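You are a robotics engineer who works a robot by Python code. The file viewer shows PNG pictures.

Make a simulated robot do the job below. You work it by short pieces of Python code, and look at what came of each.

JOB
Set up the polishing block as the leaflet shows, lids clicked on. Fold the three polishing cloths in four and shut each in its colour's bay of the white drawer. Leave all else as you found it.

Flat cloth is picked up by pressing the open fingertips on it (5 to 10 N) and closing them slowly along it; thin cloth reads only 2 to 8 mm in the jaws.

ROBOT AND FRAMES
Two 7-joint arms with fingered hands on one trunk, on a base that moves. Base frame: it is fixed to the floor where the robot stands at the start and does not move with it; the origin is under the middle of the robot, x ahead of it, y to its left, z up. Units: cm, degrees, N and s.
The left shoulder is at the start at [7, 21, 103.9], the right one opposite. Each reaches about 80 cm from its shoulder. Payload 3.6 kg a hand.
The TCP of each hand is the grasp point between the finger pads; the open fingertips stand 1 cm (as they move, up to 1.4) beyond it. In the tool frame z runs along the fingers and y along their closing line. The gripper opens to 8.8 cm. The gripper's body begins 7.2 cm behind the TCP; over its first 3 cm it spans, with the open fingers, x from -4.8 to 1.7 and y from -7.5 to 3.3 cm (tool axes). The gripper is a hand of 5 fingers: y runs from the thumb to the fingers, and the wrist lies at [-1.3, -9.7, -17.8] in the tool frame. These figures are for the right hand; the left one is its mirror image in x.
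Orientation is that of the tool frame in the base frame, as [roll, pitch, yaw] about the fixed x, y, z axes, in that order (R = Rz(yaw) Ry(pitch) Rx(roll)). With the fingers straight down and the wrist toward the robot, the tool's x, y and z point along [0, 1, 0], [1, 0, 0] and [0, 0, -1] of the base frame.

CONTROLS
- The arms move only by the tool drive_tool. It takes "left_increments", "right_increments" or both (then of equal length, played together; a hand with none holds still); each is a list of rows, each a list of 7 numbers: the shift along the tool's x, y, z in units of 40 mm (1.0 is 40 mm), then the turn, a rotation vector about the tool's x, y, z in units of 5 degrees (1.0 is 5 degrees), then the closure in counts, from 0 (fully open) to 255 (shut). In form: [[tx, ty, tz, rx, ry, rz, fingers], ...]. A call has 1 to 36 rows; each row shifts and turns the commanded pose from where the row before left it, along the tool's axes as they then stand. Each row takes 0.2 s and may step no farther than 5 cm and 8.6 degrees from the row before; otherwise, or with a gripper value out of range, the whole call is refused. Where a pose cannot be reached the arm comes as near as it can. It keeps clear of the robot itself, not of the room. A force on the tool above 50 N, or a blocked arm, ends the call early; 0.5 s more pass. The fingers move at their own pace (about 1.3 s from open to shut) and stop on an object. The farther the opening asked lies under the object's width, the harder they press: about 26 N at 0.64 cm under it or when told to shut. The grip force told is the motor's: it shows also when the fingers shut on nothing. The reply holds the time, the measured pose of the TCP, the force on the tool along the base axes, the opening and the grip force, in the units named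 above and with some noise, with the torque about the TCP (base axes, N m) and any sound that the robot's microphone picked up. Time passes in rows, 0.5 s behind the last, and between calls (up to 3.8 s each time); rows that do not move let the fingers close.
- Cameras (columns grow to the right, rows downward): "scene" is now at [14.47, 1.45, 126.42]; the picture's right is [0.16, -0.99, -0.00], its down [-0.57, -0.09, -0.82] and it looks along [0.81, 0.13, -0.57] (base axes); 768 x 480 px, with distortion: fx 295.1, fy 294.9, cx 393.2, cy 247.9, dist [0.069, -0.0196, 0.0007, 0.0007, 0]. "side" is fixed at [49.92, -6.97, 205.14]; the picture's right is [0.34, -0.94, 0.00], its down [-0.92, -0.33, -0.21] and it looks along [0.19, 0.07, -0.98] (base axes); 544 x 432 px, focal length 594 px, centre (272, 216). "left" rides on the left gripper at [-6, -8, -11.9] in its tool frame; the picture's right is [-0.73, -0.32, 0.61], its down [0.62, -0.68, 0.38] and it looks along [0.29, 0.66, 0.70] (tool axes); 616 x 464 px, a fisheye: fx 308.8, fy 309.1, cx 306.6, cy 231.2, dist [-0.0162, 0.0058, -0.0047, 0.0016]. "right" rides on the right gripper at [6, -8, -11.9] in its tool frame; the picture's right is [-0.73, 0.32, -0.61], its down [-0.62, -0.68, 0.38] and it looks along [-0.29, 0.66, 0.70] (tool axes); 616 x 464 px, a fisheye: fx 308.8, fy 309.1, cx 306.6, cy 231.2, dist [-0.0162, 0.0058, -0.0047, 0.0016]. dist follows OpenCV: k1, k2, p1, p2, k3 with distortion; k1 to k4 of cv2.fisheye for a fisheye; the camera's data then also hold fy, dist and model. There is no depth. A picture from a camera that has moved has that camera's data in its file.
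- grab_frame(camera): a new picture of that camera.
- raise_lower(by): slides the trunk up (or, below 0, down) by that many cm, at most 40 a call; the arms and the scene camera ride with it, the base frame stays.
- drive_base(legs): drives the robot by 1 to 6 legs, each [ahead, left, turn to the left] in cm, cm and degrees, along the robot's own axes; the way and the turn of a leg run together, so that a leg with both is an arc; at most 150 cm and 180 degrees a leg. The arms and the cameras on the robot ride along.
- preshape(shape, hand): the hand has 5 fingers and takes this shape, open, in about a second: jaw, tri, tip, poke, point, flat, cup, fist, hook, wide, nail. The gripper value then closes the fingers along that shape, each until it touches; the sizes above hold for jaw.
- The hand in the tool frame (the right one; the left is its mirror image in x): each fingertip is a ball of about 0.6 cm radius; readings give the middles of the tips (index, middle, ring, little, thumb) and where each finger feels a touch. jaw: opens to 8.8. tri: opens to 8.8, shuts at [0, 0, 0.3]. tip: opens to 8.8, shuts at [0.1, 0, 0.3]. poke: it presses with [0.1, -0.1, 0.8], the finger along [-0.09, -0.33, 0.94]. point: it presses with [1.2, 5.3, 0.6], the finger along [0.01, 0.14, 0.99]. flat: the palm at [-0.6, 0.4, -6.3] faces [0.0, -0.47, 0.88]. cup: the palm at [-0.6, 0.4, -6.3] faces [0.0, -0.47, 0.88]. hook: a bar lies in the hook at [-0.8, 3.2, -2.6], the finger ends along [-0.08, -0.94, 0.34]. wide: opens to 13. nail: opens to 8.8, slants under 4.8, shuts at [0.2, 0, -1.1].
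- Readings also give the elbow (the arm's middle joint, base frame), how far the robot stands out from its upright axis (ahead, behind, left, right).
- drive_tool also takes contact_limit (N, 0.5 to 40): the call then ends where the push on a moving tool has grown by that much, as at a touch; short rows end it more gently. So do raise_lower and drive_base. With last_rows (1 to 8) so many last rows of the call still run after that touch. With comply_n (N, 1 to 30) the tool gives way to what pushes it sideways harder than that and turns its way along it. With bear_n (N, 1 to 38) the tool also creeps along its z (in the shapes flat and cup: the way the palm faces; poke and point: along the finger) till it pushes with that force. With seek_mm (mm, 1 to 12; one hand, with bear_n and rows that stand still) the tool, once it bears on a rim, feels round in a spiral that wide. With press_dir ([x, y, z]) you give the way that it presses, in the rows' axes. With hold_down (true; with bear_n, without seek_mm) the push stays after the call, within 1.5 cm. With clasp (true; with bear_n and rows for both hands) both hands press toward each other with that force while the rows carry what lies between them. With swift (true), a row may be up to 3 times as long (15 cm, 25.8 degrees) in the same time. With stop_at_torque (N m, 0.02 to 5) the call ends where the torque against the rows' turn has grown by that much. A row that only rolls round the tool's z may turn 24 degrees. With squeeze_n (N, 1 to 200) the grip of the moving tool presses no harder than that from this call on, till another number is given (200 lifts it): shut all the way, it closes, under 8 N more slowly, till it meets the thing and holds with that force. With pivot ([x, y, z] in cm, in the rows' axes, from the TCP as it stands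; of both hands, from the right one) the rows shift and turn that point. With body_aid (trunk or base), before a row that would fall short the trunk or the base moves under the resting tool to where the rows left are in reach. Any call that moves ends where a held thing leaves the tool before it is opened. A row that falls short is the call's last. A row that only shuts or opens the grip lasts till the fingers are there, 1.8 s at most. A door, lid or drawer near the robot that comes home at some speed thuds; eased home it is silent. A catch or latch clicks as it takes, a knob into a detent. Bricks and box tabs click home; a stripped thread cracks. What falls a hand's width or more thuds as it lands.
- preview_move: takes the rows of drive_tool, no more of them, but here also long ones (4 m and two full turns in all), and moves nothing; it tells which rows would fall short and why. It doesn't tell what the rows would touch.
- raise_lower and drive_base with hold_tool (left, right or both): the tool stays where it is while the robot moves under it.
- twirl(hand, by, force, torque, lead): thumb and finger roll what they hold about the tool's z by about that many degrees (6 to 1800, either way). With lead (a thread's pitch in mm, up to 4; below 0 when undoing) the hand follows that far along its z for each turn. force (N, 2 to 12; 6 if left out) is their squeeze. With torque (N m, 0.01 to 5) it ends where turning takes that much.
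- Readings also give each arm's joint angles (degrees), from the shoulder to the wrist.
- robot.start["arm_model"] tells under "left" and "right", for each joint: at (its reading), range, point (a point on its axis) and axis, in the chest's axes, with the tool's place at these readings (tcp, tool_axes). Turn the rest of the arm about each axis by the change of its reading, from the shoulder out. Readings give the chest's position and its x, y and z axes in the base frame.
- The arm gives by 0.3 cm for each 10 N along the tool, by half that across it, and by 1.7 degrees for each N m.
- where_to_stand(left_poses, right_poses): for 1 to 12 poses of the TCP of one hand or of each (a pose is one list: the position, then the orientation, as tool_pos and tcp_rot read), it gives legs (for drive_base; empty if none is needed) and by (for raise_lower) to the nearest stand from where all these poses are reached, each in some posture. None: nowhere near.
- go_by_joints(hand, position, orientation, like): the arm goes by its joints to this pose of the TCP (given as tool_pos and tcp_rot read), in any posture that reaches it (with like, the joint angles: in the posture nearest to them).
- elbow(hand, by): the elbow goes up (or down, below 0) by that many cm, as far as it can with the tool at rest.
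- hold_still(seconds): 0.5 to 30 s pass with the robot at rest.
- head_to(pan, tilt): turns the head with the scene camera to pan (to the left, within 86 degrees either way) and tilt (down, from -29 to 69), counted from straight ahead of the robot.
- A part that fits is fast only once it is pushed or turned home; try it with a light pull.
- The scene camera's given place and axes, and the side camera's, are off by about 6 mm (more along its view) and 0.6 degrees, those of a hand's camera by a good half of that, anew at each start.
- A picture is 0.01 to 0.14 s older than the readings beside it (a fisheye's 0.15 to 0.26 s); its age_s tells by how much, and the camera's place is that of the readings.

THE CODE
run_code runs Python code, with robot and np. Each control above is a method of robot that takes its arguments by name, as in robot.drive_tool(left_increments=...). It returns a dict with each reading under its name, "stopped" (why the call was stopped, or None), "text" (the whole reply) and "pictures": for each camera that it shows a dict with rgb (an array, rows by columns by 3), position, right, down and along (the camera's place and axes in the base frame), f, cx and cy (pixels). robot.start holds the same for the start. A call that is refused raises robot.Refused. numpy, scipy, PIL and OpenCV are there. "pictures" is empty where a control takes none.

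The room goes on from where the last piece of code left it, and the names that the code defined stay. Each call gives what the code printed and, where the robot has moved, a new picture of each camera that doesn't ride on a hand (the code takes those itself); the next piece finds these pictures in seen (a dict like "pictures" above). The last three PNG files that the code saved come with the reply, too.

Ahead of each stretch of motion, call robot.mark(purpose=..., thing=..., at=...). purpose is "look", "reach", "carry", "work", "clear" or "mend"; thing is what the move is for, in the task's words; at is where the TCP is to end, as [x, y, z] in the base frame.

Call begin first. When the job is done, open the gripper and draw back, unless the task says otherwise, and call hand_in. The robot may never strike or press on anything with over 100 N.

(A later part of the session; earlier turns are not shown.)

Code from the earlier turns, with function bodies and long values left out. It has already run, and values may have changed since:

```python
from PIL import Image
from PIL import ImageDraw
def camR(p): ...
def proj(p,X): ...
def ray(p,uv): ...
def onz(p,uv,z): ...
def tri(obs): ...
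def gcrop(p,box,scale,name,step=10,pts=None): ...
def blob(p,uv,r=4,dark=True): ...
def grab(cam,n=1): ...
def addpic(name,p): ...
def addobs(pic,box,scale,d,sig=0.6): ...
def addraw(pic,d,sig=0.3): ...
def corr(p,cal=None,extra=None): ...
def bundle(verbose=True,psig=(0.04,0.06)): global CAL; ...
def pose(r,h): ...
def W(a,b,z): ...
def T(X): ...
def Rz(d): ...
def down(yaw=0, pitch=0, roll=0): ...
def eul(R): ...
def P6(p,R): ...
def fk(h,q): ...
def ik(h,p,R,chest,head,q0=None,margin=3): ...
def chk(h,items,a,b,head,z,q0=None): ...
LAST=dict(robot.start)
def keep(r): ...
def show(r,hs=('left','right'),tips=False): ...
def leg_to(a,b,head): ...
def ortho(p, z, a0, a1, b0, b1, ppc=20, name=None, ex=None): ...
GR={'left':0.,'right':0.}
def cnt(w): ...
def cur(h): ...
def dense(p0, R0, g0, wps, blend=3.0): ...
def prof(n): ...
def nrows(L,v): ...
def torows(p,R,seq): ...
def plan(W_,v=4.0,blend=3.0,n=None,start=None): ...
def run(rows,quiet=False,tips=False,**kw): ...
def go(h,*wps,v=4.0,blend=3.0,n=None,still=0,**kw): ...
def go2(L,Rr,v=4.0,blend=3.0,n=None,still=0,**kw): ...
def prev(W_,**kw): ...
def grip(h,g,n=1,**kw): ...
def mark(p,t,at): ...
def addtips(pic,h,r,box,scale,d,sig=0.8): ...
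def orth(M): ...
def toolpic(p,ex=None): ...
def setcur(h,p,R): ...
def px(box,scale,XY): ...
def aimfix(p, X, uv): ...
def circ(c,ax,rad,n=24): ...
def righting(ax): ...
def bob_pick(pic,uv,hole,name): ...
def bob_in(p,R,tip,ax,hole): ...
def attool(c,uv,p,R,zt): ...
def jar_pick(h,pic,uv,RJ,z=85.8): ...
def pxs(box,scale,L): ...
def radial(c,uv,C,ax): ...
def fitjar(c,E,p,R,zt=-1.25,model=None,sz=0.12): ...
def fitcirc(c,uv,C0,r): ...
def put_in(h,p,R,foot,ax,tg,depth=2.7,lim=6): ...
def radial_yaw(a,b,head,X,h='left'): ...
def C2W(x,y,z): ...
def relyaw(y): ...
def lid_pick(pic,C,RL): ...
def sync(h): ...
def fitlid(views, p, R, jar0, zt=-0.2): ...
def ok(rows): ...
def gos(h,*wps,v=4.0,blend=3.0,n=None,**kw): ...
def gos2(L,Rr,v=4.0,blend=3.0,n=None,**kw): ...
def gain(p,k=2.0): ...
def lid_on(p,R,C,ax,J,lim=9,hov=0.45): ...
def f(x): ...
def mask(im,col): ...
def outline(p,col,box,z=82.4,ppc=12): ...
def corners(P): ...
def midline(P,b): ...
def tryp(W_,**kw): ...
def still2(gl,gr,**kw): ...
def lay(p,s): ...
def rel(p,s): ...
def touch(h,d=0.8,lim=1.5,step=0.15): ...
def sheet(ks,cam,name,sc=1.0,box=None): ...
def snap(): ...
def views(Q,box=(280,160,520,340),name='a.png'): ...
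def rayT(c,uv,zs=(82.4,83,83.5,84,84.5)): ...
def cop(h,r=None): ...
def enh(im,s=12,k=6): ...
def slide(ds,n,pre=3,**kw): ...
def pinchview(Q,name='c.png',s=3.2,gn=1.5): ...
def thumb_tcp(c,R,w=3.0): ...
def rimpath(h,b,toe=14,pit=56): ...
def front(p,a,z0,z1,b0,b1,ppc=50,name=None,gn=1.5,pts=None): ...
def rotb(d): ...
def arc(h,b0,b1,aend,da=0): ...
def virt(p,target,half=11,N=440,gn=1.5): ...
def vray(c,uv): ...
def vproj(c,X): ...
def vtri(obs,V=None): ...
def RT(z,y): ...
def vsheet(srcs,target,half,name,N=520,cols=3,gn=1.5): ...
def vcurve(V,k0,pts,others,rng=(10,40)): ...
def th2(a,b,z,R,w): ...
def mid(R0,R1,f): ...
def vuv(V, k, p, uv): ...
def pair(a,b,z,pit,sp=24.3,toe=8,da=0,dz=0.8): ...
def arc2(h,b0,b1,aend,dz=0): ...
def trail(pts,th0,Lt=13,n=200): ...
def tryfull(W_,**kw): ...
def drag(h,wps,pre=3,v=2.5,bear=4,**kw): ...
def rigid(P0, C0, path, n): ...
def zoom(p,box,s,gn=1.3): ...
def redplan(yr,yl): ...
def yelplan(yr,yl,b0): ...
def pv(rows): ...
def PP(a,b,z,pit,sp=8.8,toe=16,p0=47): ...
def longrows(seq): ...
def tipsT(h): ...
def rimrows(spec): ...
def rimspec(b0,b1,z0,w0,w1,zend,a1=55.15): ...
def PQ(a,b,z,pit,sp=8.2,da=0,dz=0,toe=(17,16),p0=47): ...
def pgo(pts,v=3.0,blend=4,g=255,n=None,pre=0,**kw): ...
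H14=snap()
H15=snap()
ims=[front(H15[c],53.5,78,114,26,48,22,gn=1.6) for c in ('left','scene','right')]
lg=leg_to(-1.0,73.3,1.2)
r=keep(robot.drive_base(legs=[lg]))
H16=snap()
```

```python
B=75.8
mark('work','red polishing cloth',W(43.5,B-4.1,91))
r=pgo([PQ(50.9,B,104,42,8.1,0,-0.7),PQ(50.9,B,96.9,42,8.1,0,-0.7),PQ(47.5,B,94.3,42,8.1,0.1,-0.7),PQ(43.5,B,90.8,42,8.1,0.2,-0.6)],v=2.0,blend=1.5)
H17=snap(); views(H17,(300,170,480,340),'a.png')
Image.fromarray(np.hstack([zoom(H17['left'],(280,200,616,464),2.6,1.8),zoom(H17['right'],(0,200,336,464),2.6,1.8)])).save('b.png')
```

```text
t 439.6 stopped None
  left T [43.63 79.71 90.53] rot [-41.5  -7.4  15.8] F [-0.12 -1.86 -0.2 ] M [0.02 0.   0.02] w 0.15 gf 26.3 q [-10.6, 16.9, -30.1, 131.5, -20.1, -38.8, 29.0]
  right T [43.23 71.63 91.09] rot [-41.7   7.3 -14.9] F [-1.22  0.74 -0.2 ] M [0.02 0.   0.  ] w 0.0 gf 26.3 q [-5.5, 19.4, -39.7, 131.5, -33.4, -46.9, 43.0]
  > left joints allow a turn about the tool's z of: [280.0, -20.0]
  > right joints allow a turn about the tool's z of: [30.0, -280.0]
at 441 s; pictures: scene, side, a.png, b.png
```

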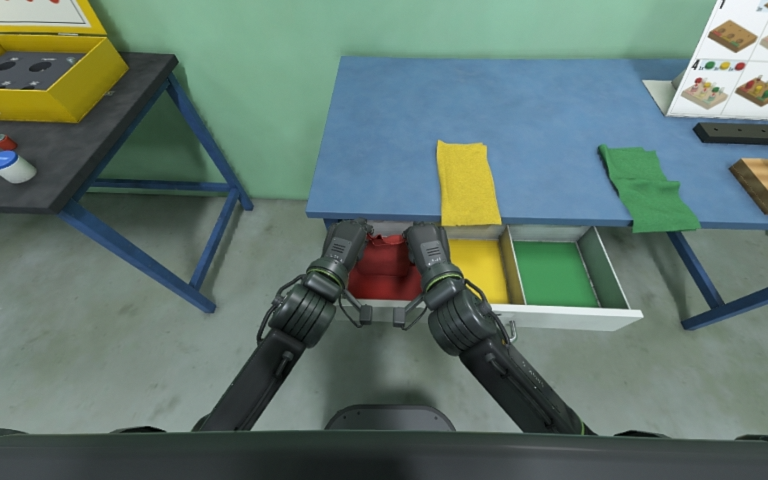

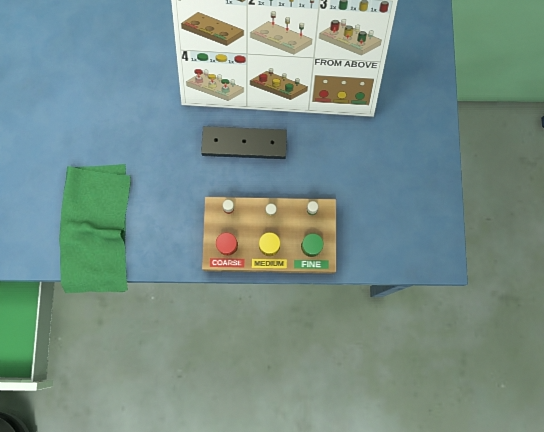

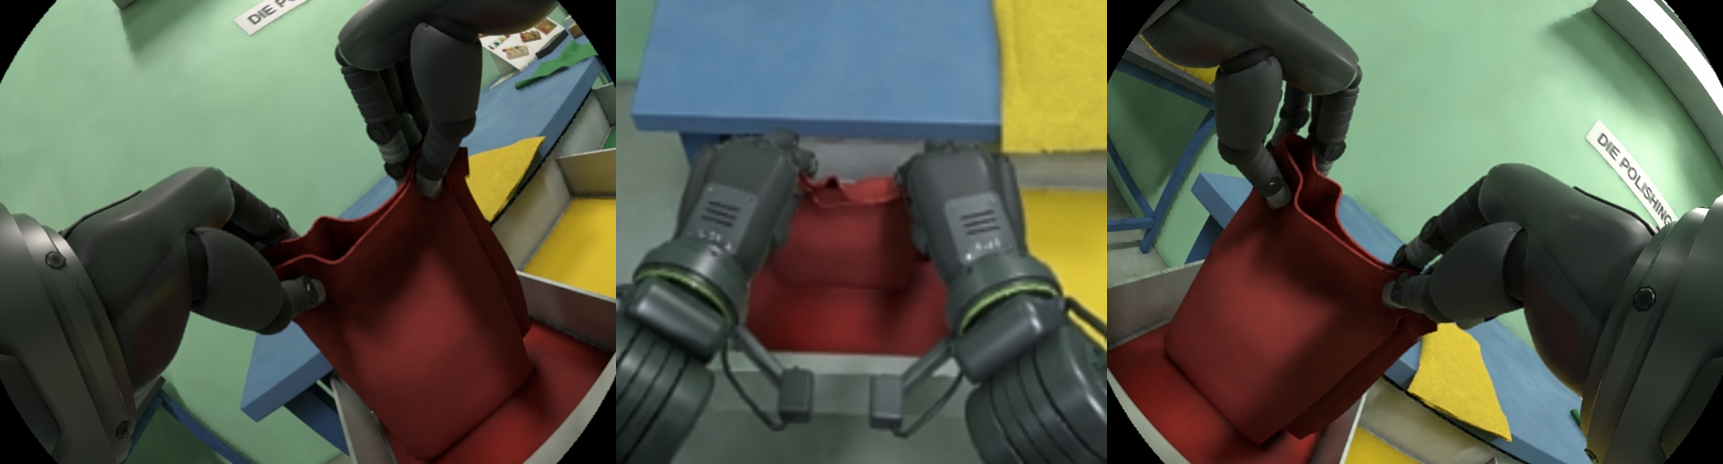

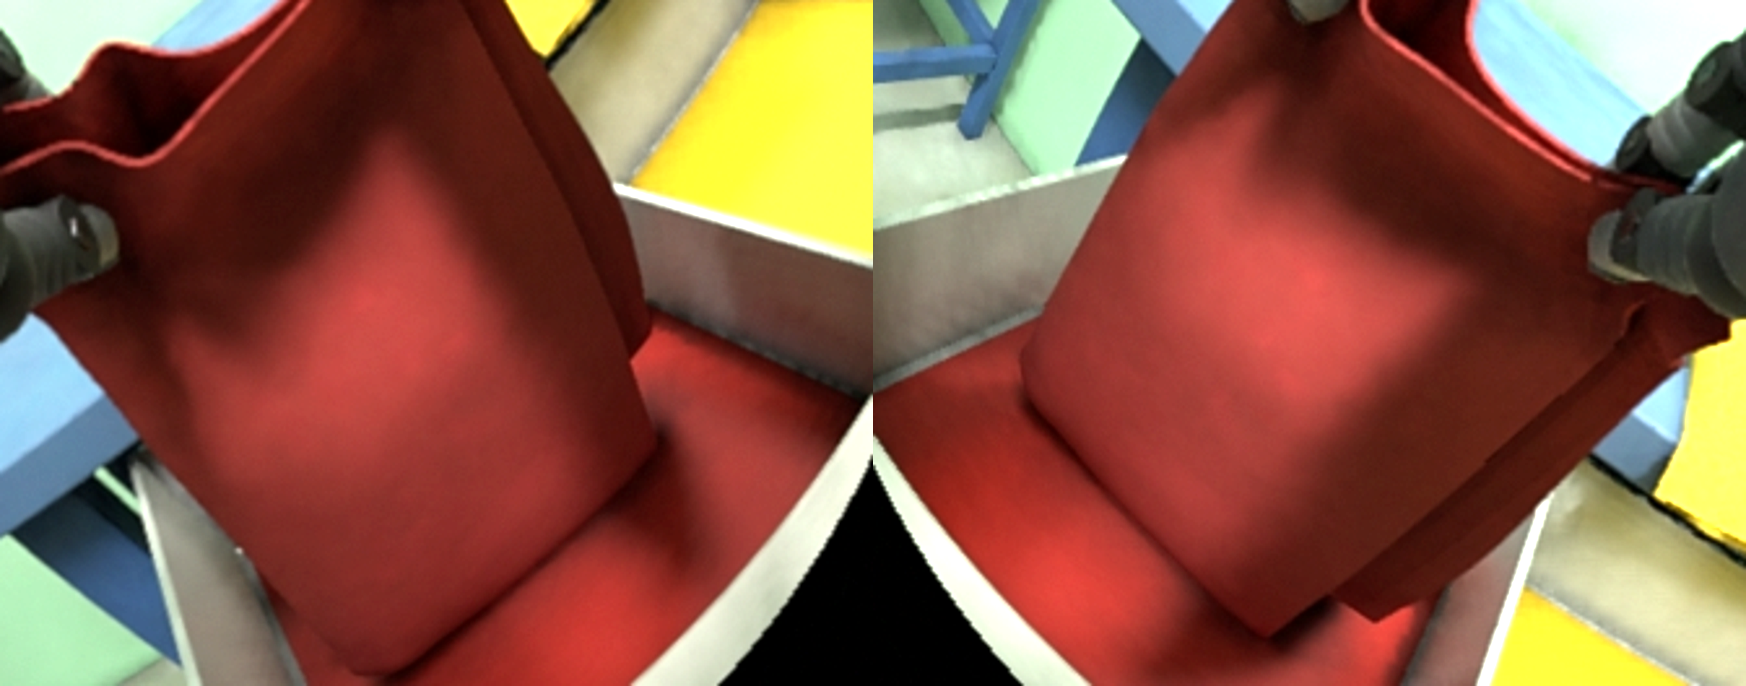

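```python
mark('work','red polishing cloth',W(37.6,B-4.1,85.4))
r=pgo([PQ(40,B,88,42,8.1,0.2,-0.6),PQ(37.6,B,85.4,40,8.1,0.2,-0.6)],v=2.0,blend=1.5)
H18=snap(); H18['scene']=grab('scene',5); views(H18,(310,190,470,340),'a.png')
Image.fromarray(np.hstack([zoom(H18['left'],(280,150,616,464),2.6,1.8),zoom(H18['right'],(0,150,336,464),2.6,1.8)])).save('b.png')
def oz(p,z,a0,a1,b0,b1,ppc,name,gn=1.6):
    q=dict(p); q['rgb']=np.clip(p['rgb'].astype(float)*gn,0,255).astype(np.uint8); return ortho(q,z,a0,a1,b0,b1,ppc,name)
oz(H18['scene'],71.2,36,60,64,88,40,'c.png')
```

```text
t 443.3 stopped None
  left T [37.65 79.85 85.13] rot [-40.   -8.1  15.5] F [-0.14 -1.33 -0.1 ] M [-0.01  0.   -0.02] w 0.15 gf 26.2 q [-26.6, 14.9, -27.7, 130.1, -29.6, -25.5, 31.9]
  right T [37.66 71.82 85.71] rot [-39.8   7.3 -14.4] F [ 0.26  0.76 -1.1 ] M [ 0.02  0.03 -0.01] w 0.0 gf 25.9 q [-19.3, 18.8, -40.1, 129.6, -48.2, -38.4, 51.1]
  > left joints allow a turn about the tool's z of: [250.0, -20.0]
  > right joints allow a turn about the tool's z of: [30.0, -260.0]
at 443 s; pictures: scene, side, a.png, b.png, c.png
```

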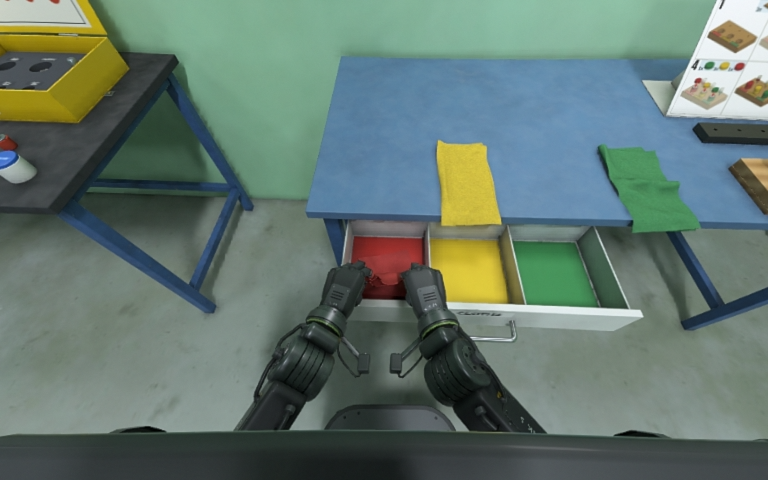

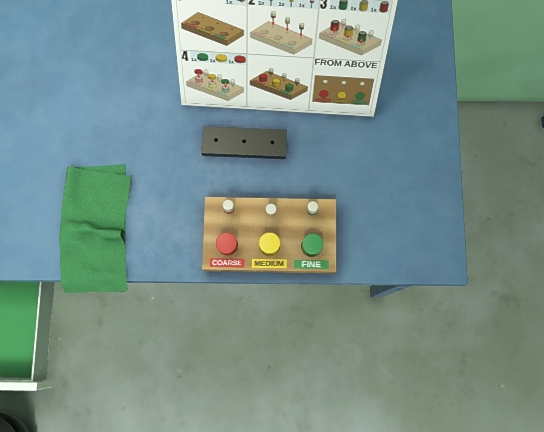

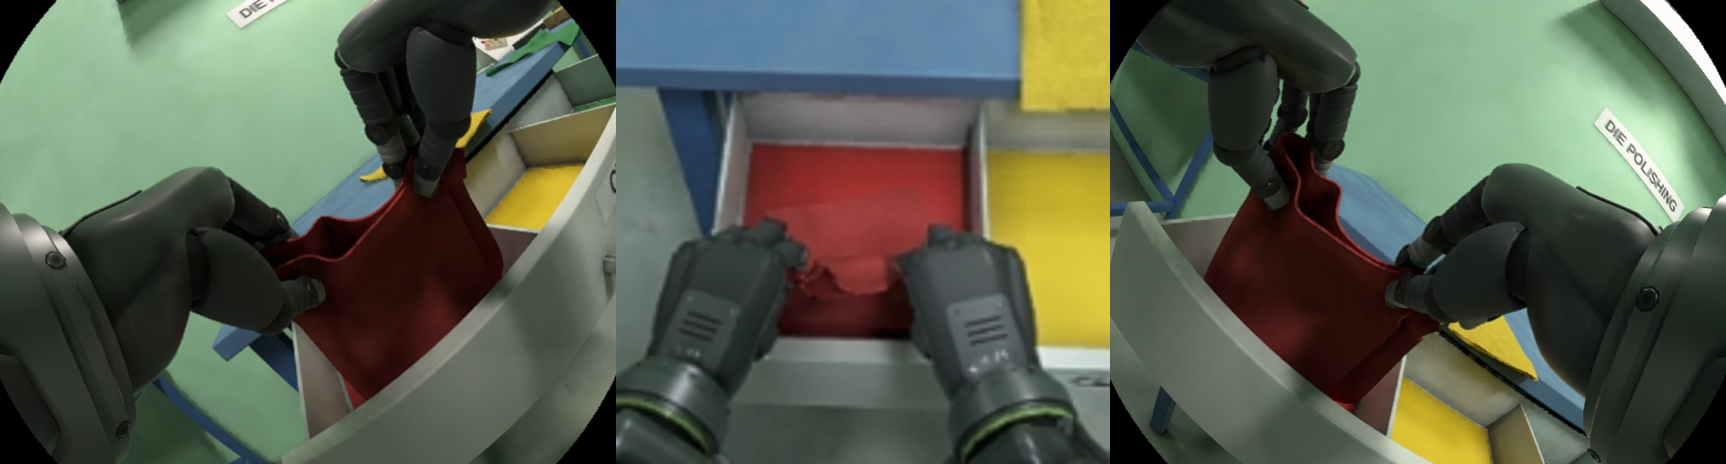

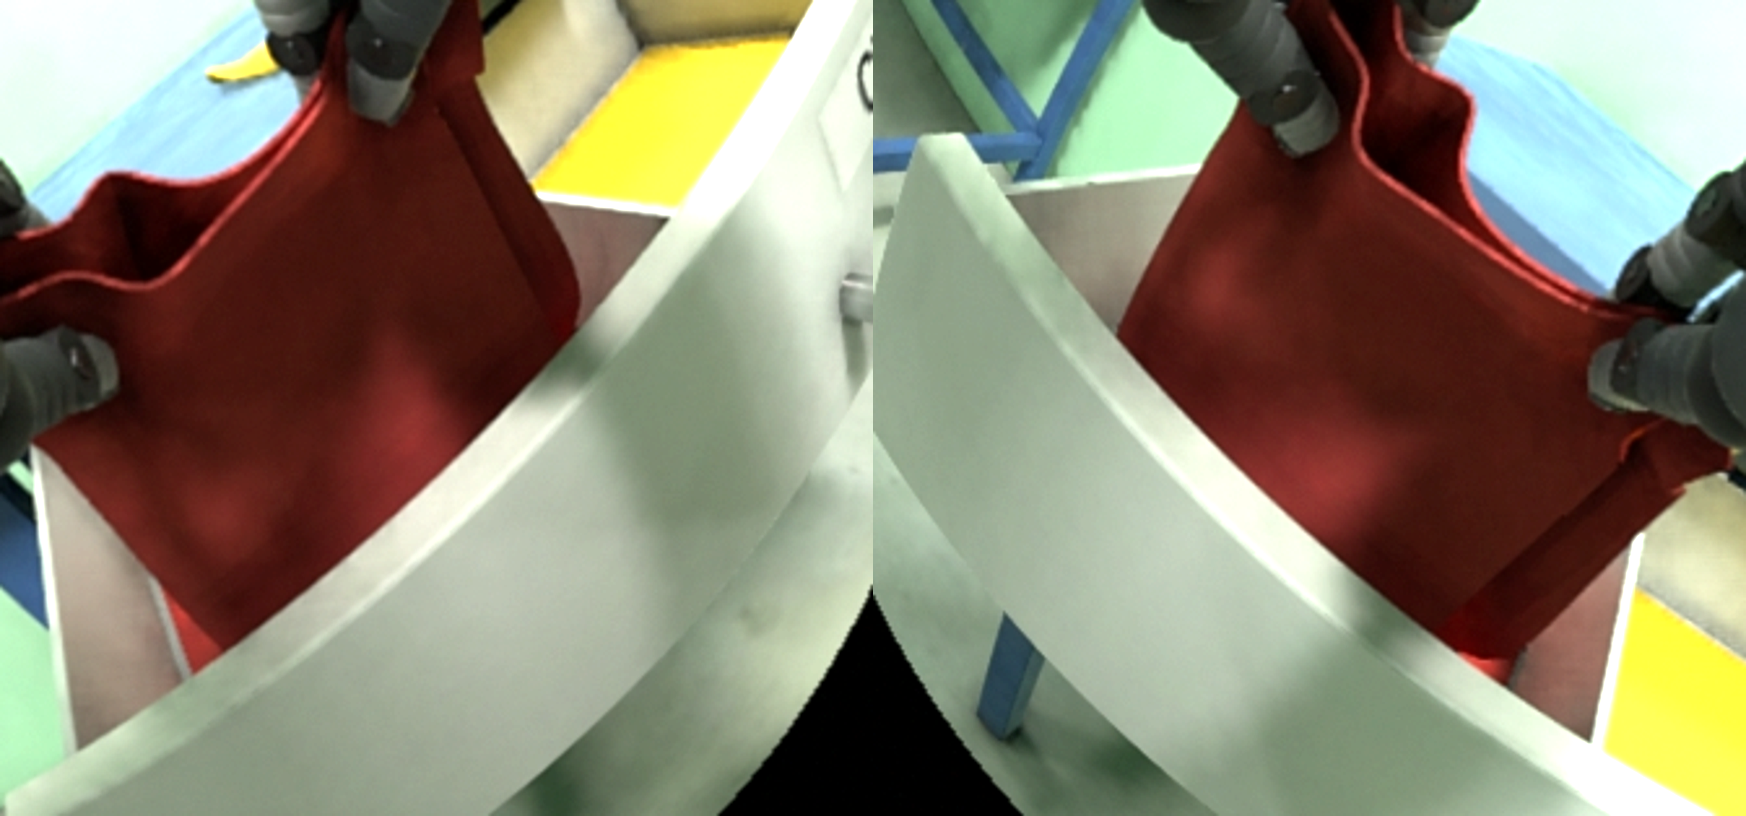

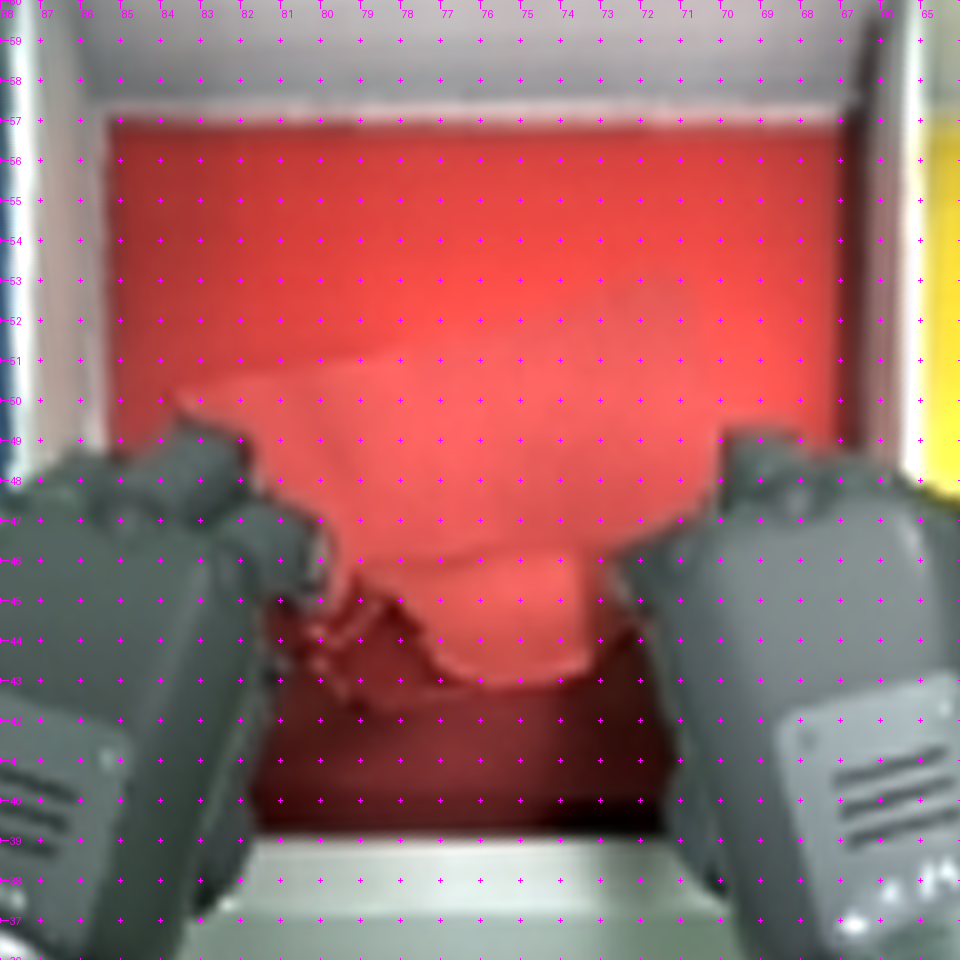

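```python
sc=grab('scene',12)
def enh(p,z,a0,a1,b0,b1,ppc,name,col='red'):
    im=ortho(p,z,a0,a1,b0,b1,ppc).astype(float)
    if col=='red': v=(im[...,1]+im[...,2])/2/(im[...,0]+1)
    elif col=='yellow': v=im[...,2]/((im[...,0]+im[...,1])/2+1)
    else: v=(im[...,0]+im[...,2])/2/(im[...,1]+1)
    m=v<0.6; lo,hi=np.percentile(v[m],[1,97]); A=np.clip((v-lo)/(hi-lo),0,1)*255
    L=im.mean(2); lo,hi=np.percentile(L[m],[25,99.5]); Bb=np.clip((L-lo)/(hi-lo),0,1)*255
    out=[]
    for X in (A,Bb):
        I=Image.fromarray(np.repeat(X[...,None],3,2).astype(np.uint8)); d=ImageDraw.Draw(I)
        for a in range(int(np.ceil(a0/2))*2,int(a1)+1,2):
            y=(a1-a)*ppc; d.text((2,y-5),str(a),fill=(255,0,255))
            for b in range(int(np.ceil(b0/2))*2,int(b1)+1,2):
                x=(b1-b)*ppc; d.line([x-2,y,x+2,y],fill=(255,0,255)); d.line([x,y-2,x,y+2],fill=(255,0,255))
        for b in range(int(np.ceil(b0/2))*2,int(b1)+1,2): d.text(((b1-b)*ppc+2,2),str(b),fill=(255,0,255))
        out.append(np.array(I))
    Image.fromarray(np.hstack(out)).save(name)
enh(sc,71.2,40,58,65,87,40,'a.png')
```

```text
at 443 s; pictures: a.png
```

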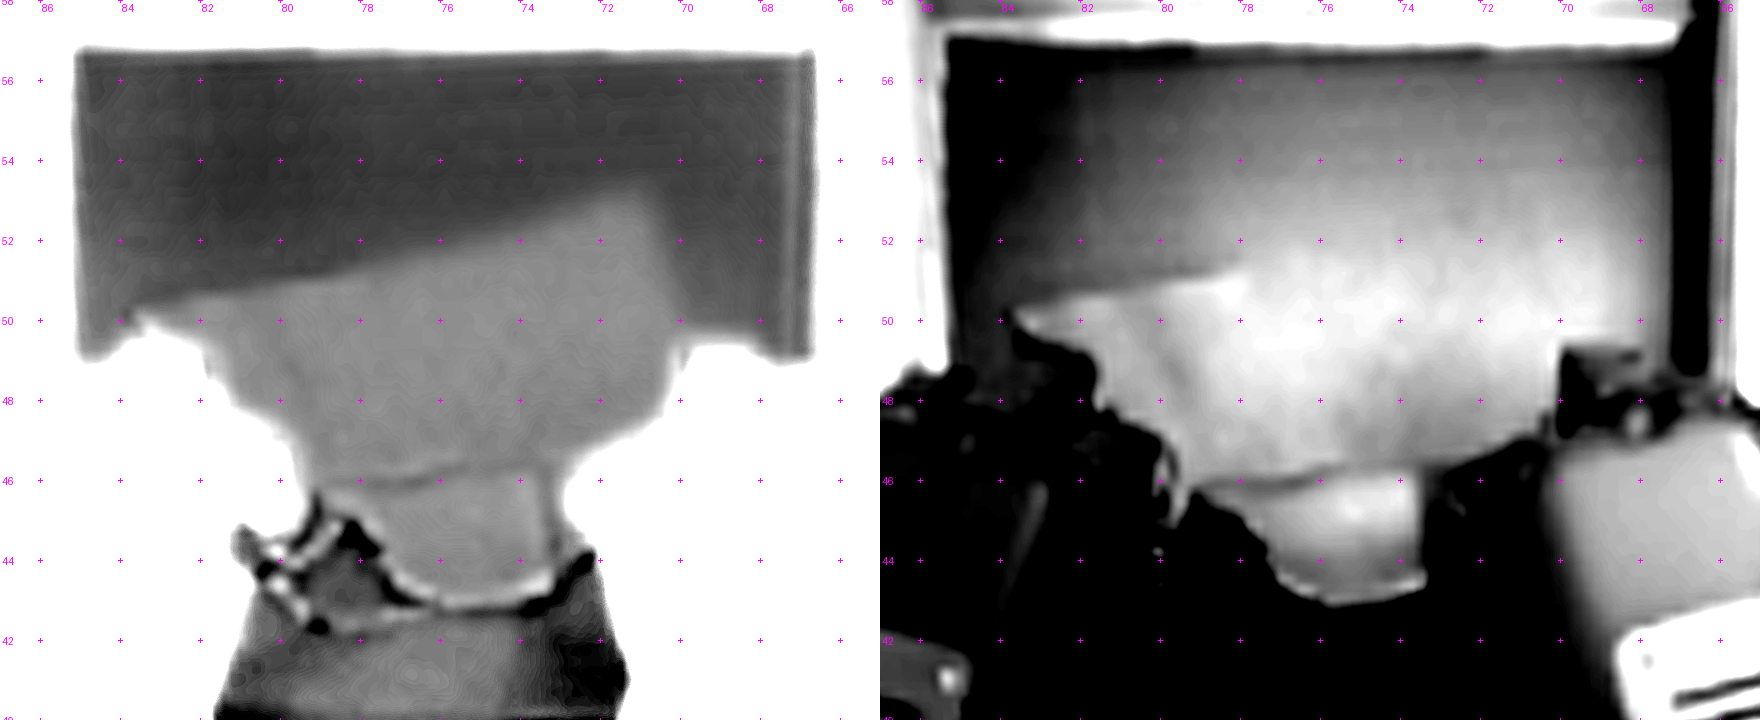

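```python
VV=vsheet([('l',H17['left']),('r',H17['right']),('s',H17['scene'])],W(46,75,73),11,'a.png',N=620,gn=2.0)
ims=[]
for c in ('left','right'):
    oz(H17[c],71.0,38,58,64,88,36,'t.png',2.0); ims.append(np.array(Image.open('t.png')))
Image.fromarray(np.hstack(ims)).save('b.png')
```

```text
at 443 s; pictures: a.png, t.png, b.png
```

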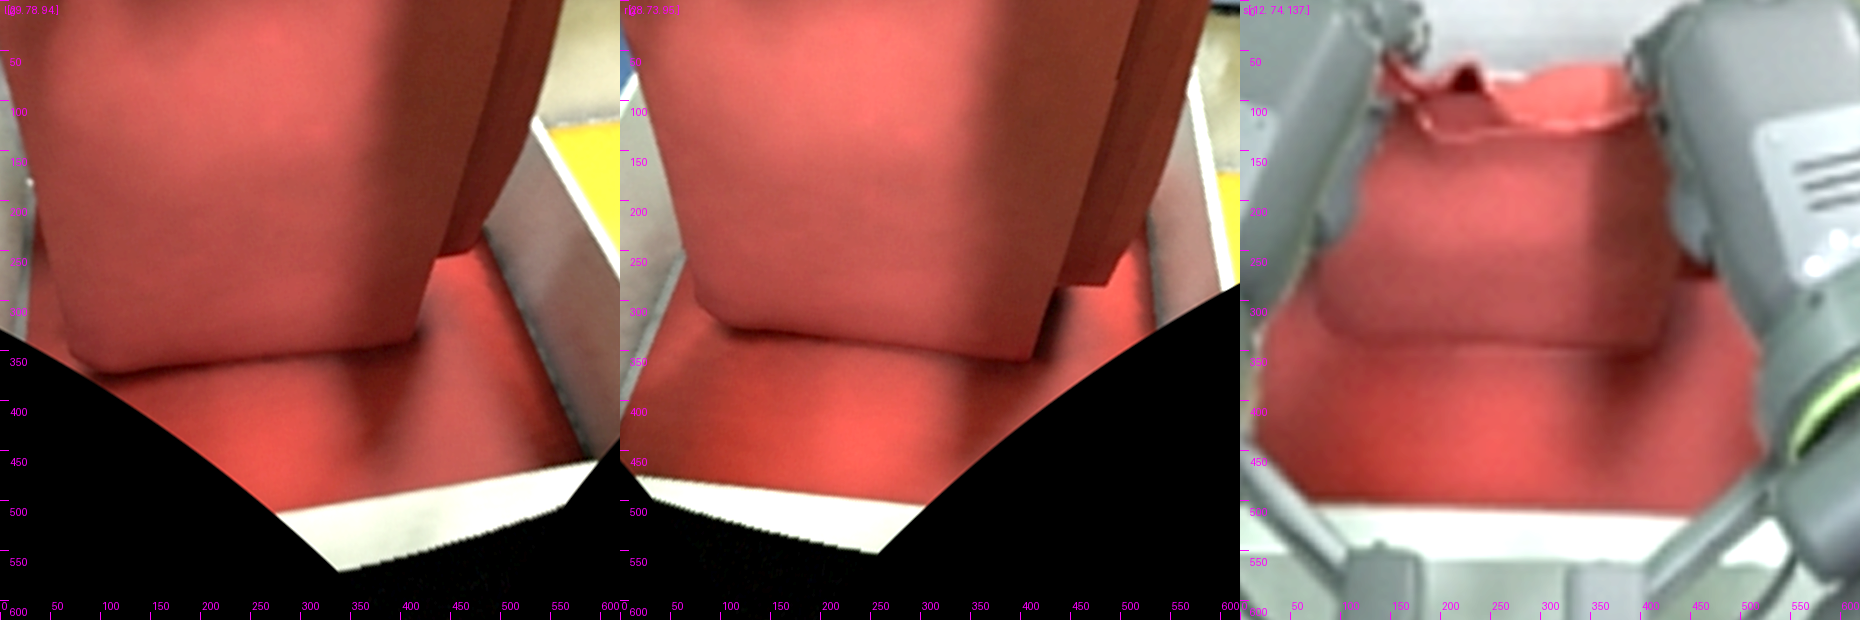

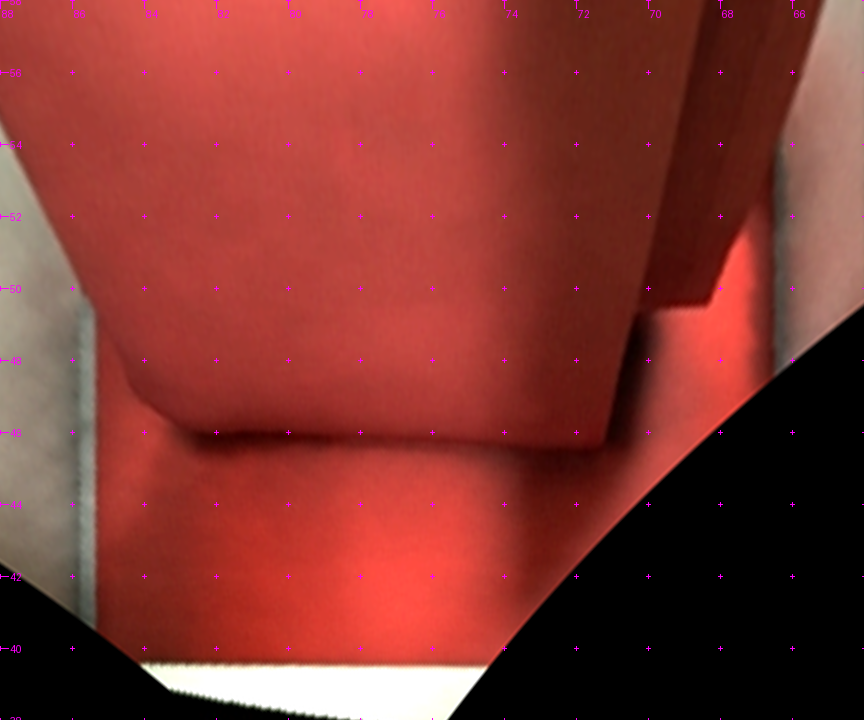

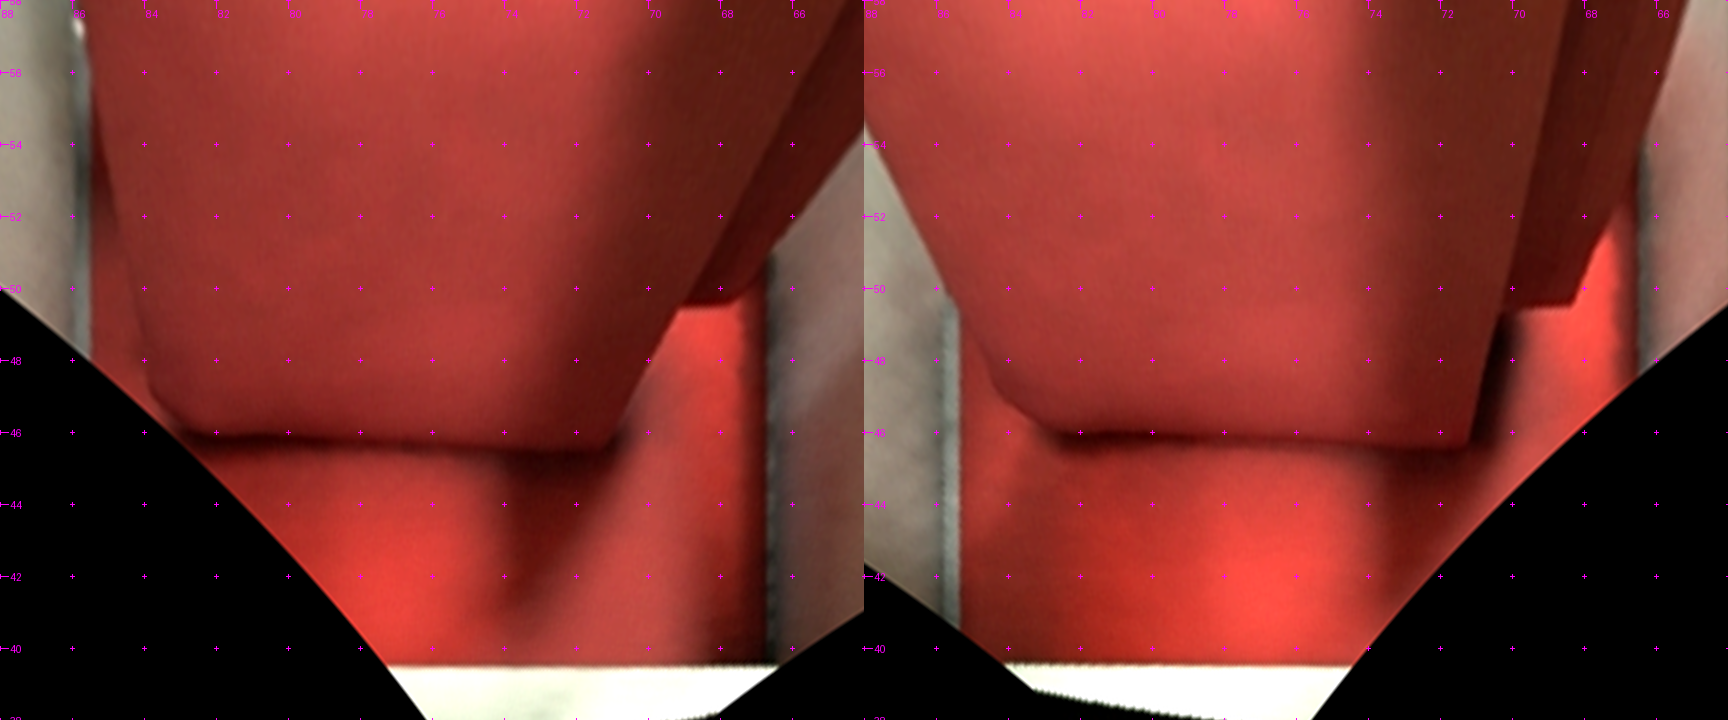

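```python
mark('work','red polishing cloth',W(35,B-4.1,87.6))
r=pgo([PQ(35.2,B,87.2,40,8.1,0.5,-0.8)],v=1.0,blend=1.5)
H19=snap(); sc=grab('scene',10); views(H19,(310,190,470,340),'b.png'); enh(sc,71.2,38,58,65,87,40,'a.png')
```

```text
t 445.0 stopped None
  left T [35.45 79.87 86.78] rot [-40.   -8.1  15.5] F [ 0.3  -1.58  0.8 ] M [-0.01  0.03 -0.01] w 0.15 gf 26.3 q [-30.6, 15.5, -28.4, 135.5, -30.8, -27.1, 30.8]
  right T [34.94 71.83 87.75] rot [-39.8   7.3 -14.4] F [-0.39  2.25 -0.5 ] M [-0.03 -0.01 -0.02] w 0.0 gf 26.5 q [-23.9, 19.4, -41.7, 135.4, -50.5, -40.4, 49.2]
  > left joints allow a turn about the tool's z of: [260.0, -20.0]
  > right joints allow a turn about the tool's z of: [30.0, -260.0]
at 447 s; pictures: scene, side, b.png, a.png
```

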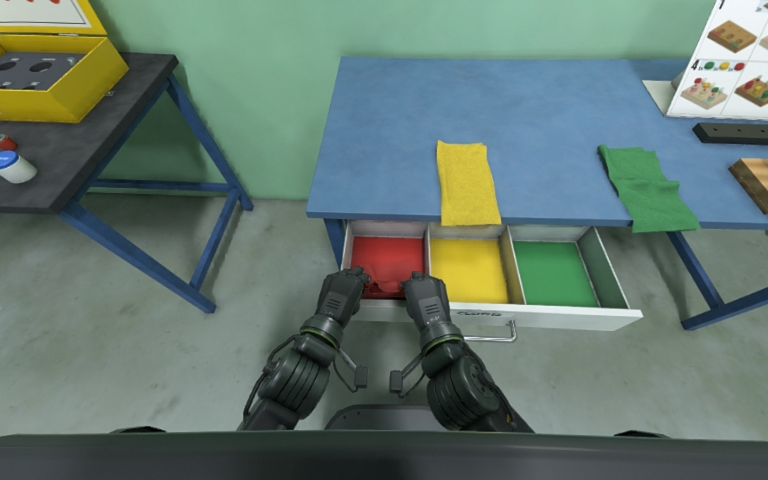

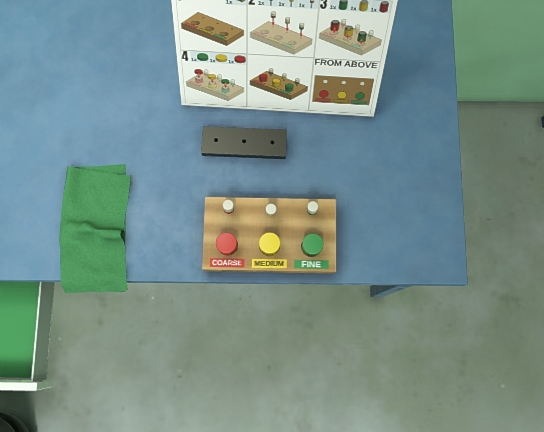

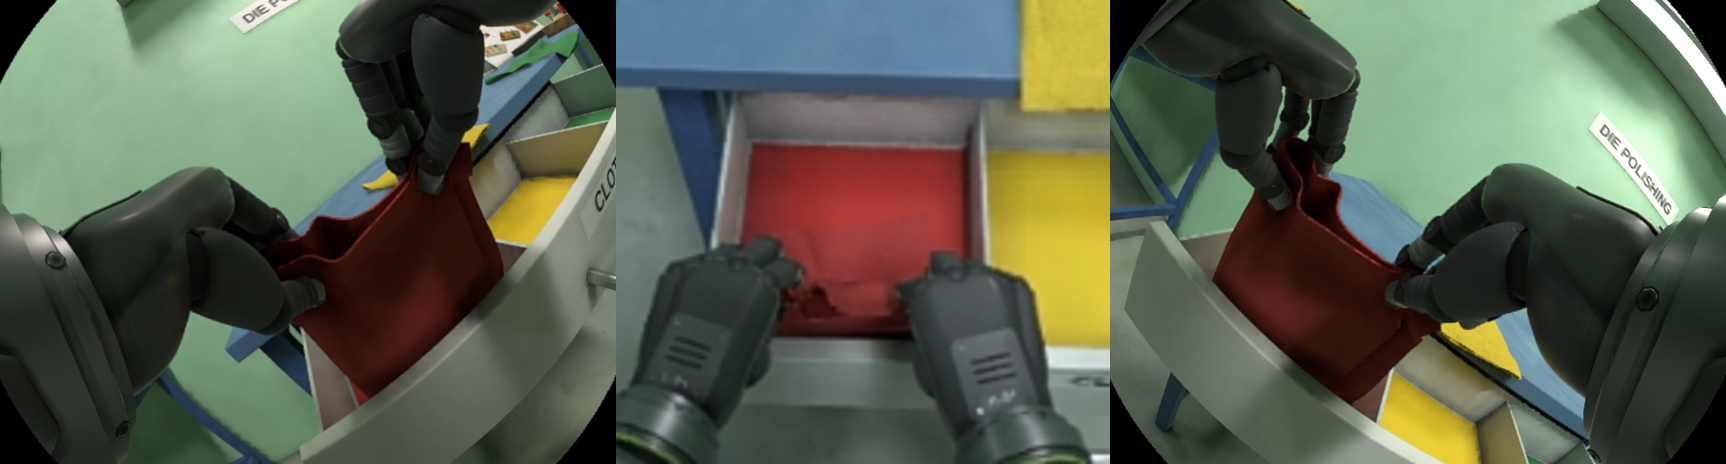

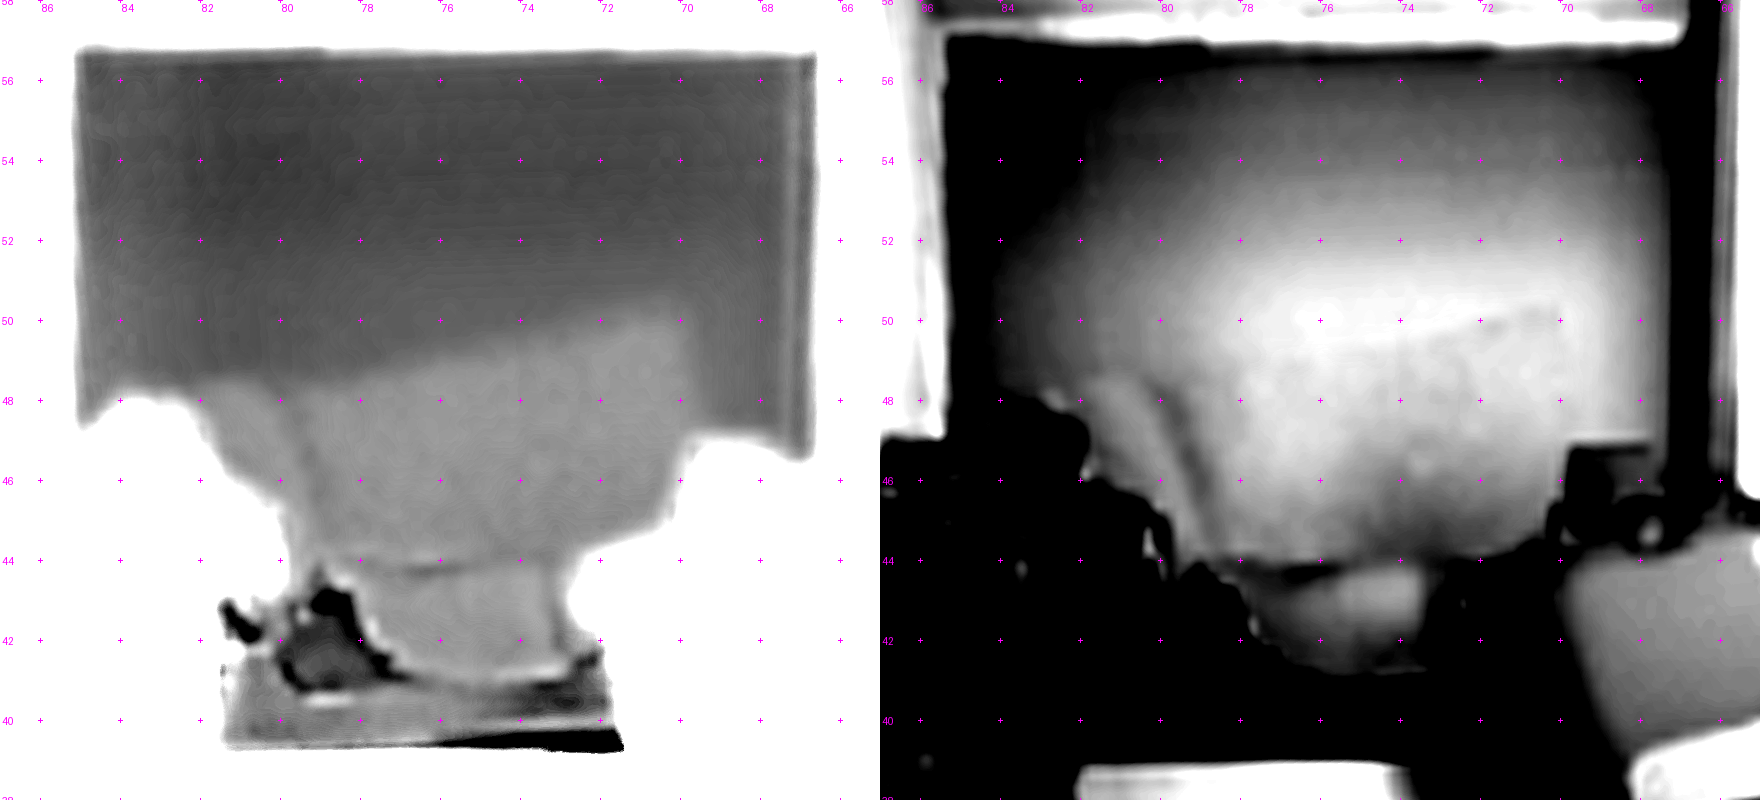

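```python
def PE(a,b,z,pit=-3,sp=8.1,da=0,dz=0,yaw=18,roll=5):
    return (W(a+da/2,b+sp/2,z+dz/2),rotb(-pit)@down(-yaw,0,-roll)),(W(a-da/2,b-sp/2,z-dz/2),rotb(-pit)@down(yaw,0,roll))
B=76.0
pts=[PQ(37.2,B,84.6,36,8.1,0.1,-0.6),PQ(41.5,B,83.3,24,8.1,-0.3,-0.5),PE(45.5,B,80.3,9,8.1,-0.7,-0.3,15,8),PE(47.5,B,77.0,-2,8.1,-1.0,0)]
mark('work','red polishing cloth',pts[-1][1][0])
r=pgo(pts,v=2.0,blend=2)
H20=snap(); sc=grab('scene',8); views(H20,(310,190,470,340),'a.png')
ims=[]
for c in ('left','right'):
    oz(H20[c],71.4,34,58,64,88,36,'t.png',2.2); ims.append(np.array(Image.open('t.png')))
Image.fromarray(np.hstack(ims)).save('b.png'); enh(sc,71.2,38,58,65,87,40,'c.png')
```

```text
t 450.9 stopped None
  left T [47.3  80.11 76.83] rot [ 3.3 -5.4 17.6] F [ 0.48 -2.6   0.1 ] M [ 0.01 -0.    0.03] w 0.11 gf 26.3 q [13.7, 14.5, -32.7, 103.2, 14.5, -71.6, 19.4]
  right T [47.81 72.05 77.06] rot [  3.2   5.7 -18. ] F [-0.48  1.97  0.9 ] M [ 0.04 -0.03 -0.01] w 0.0 gf 26.0 q [18.2, 14.8, -39.6, 100.6, 13.3, -70.8, 27.9]
  > left joints allow a turn about the tool's z of: [130.0, -20.0]
  > right joints allow a turn about the tool's z of: [20.0, -130.0]
at 451 s; pictures: scene, side, t.png, b.png, c.png
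```

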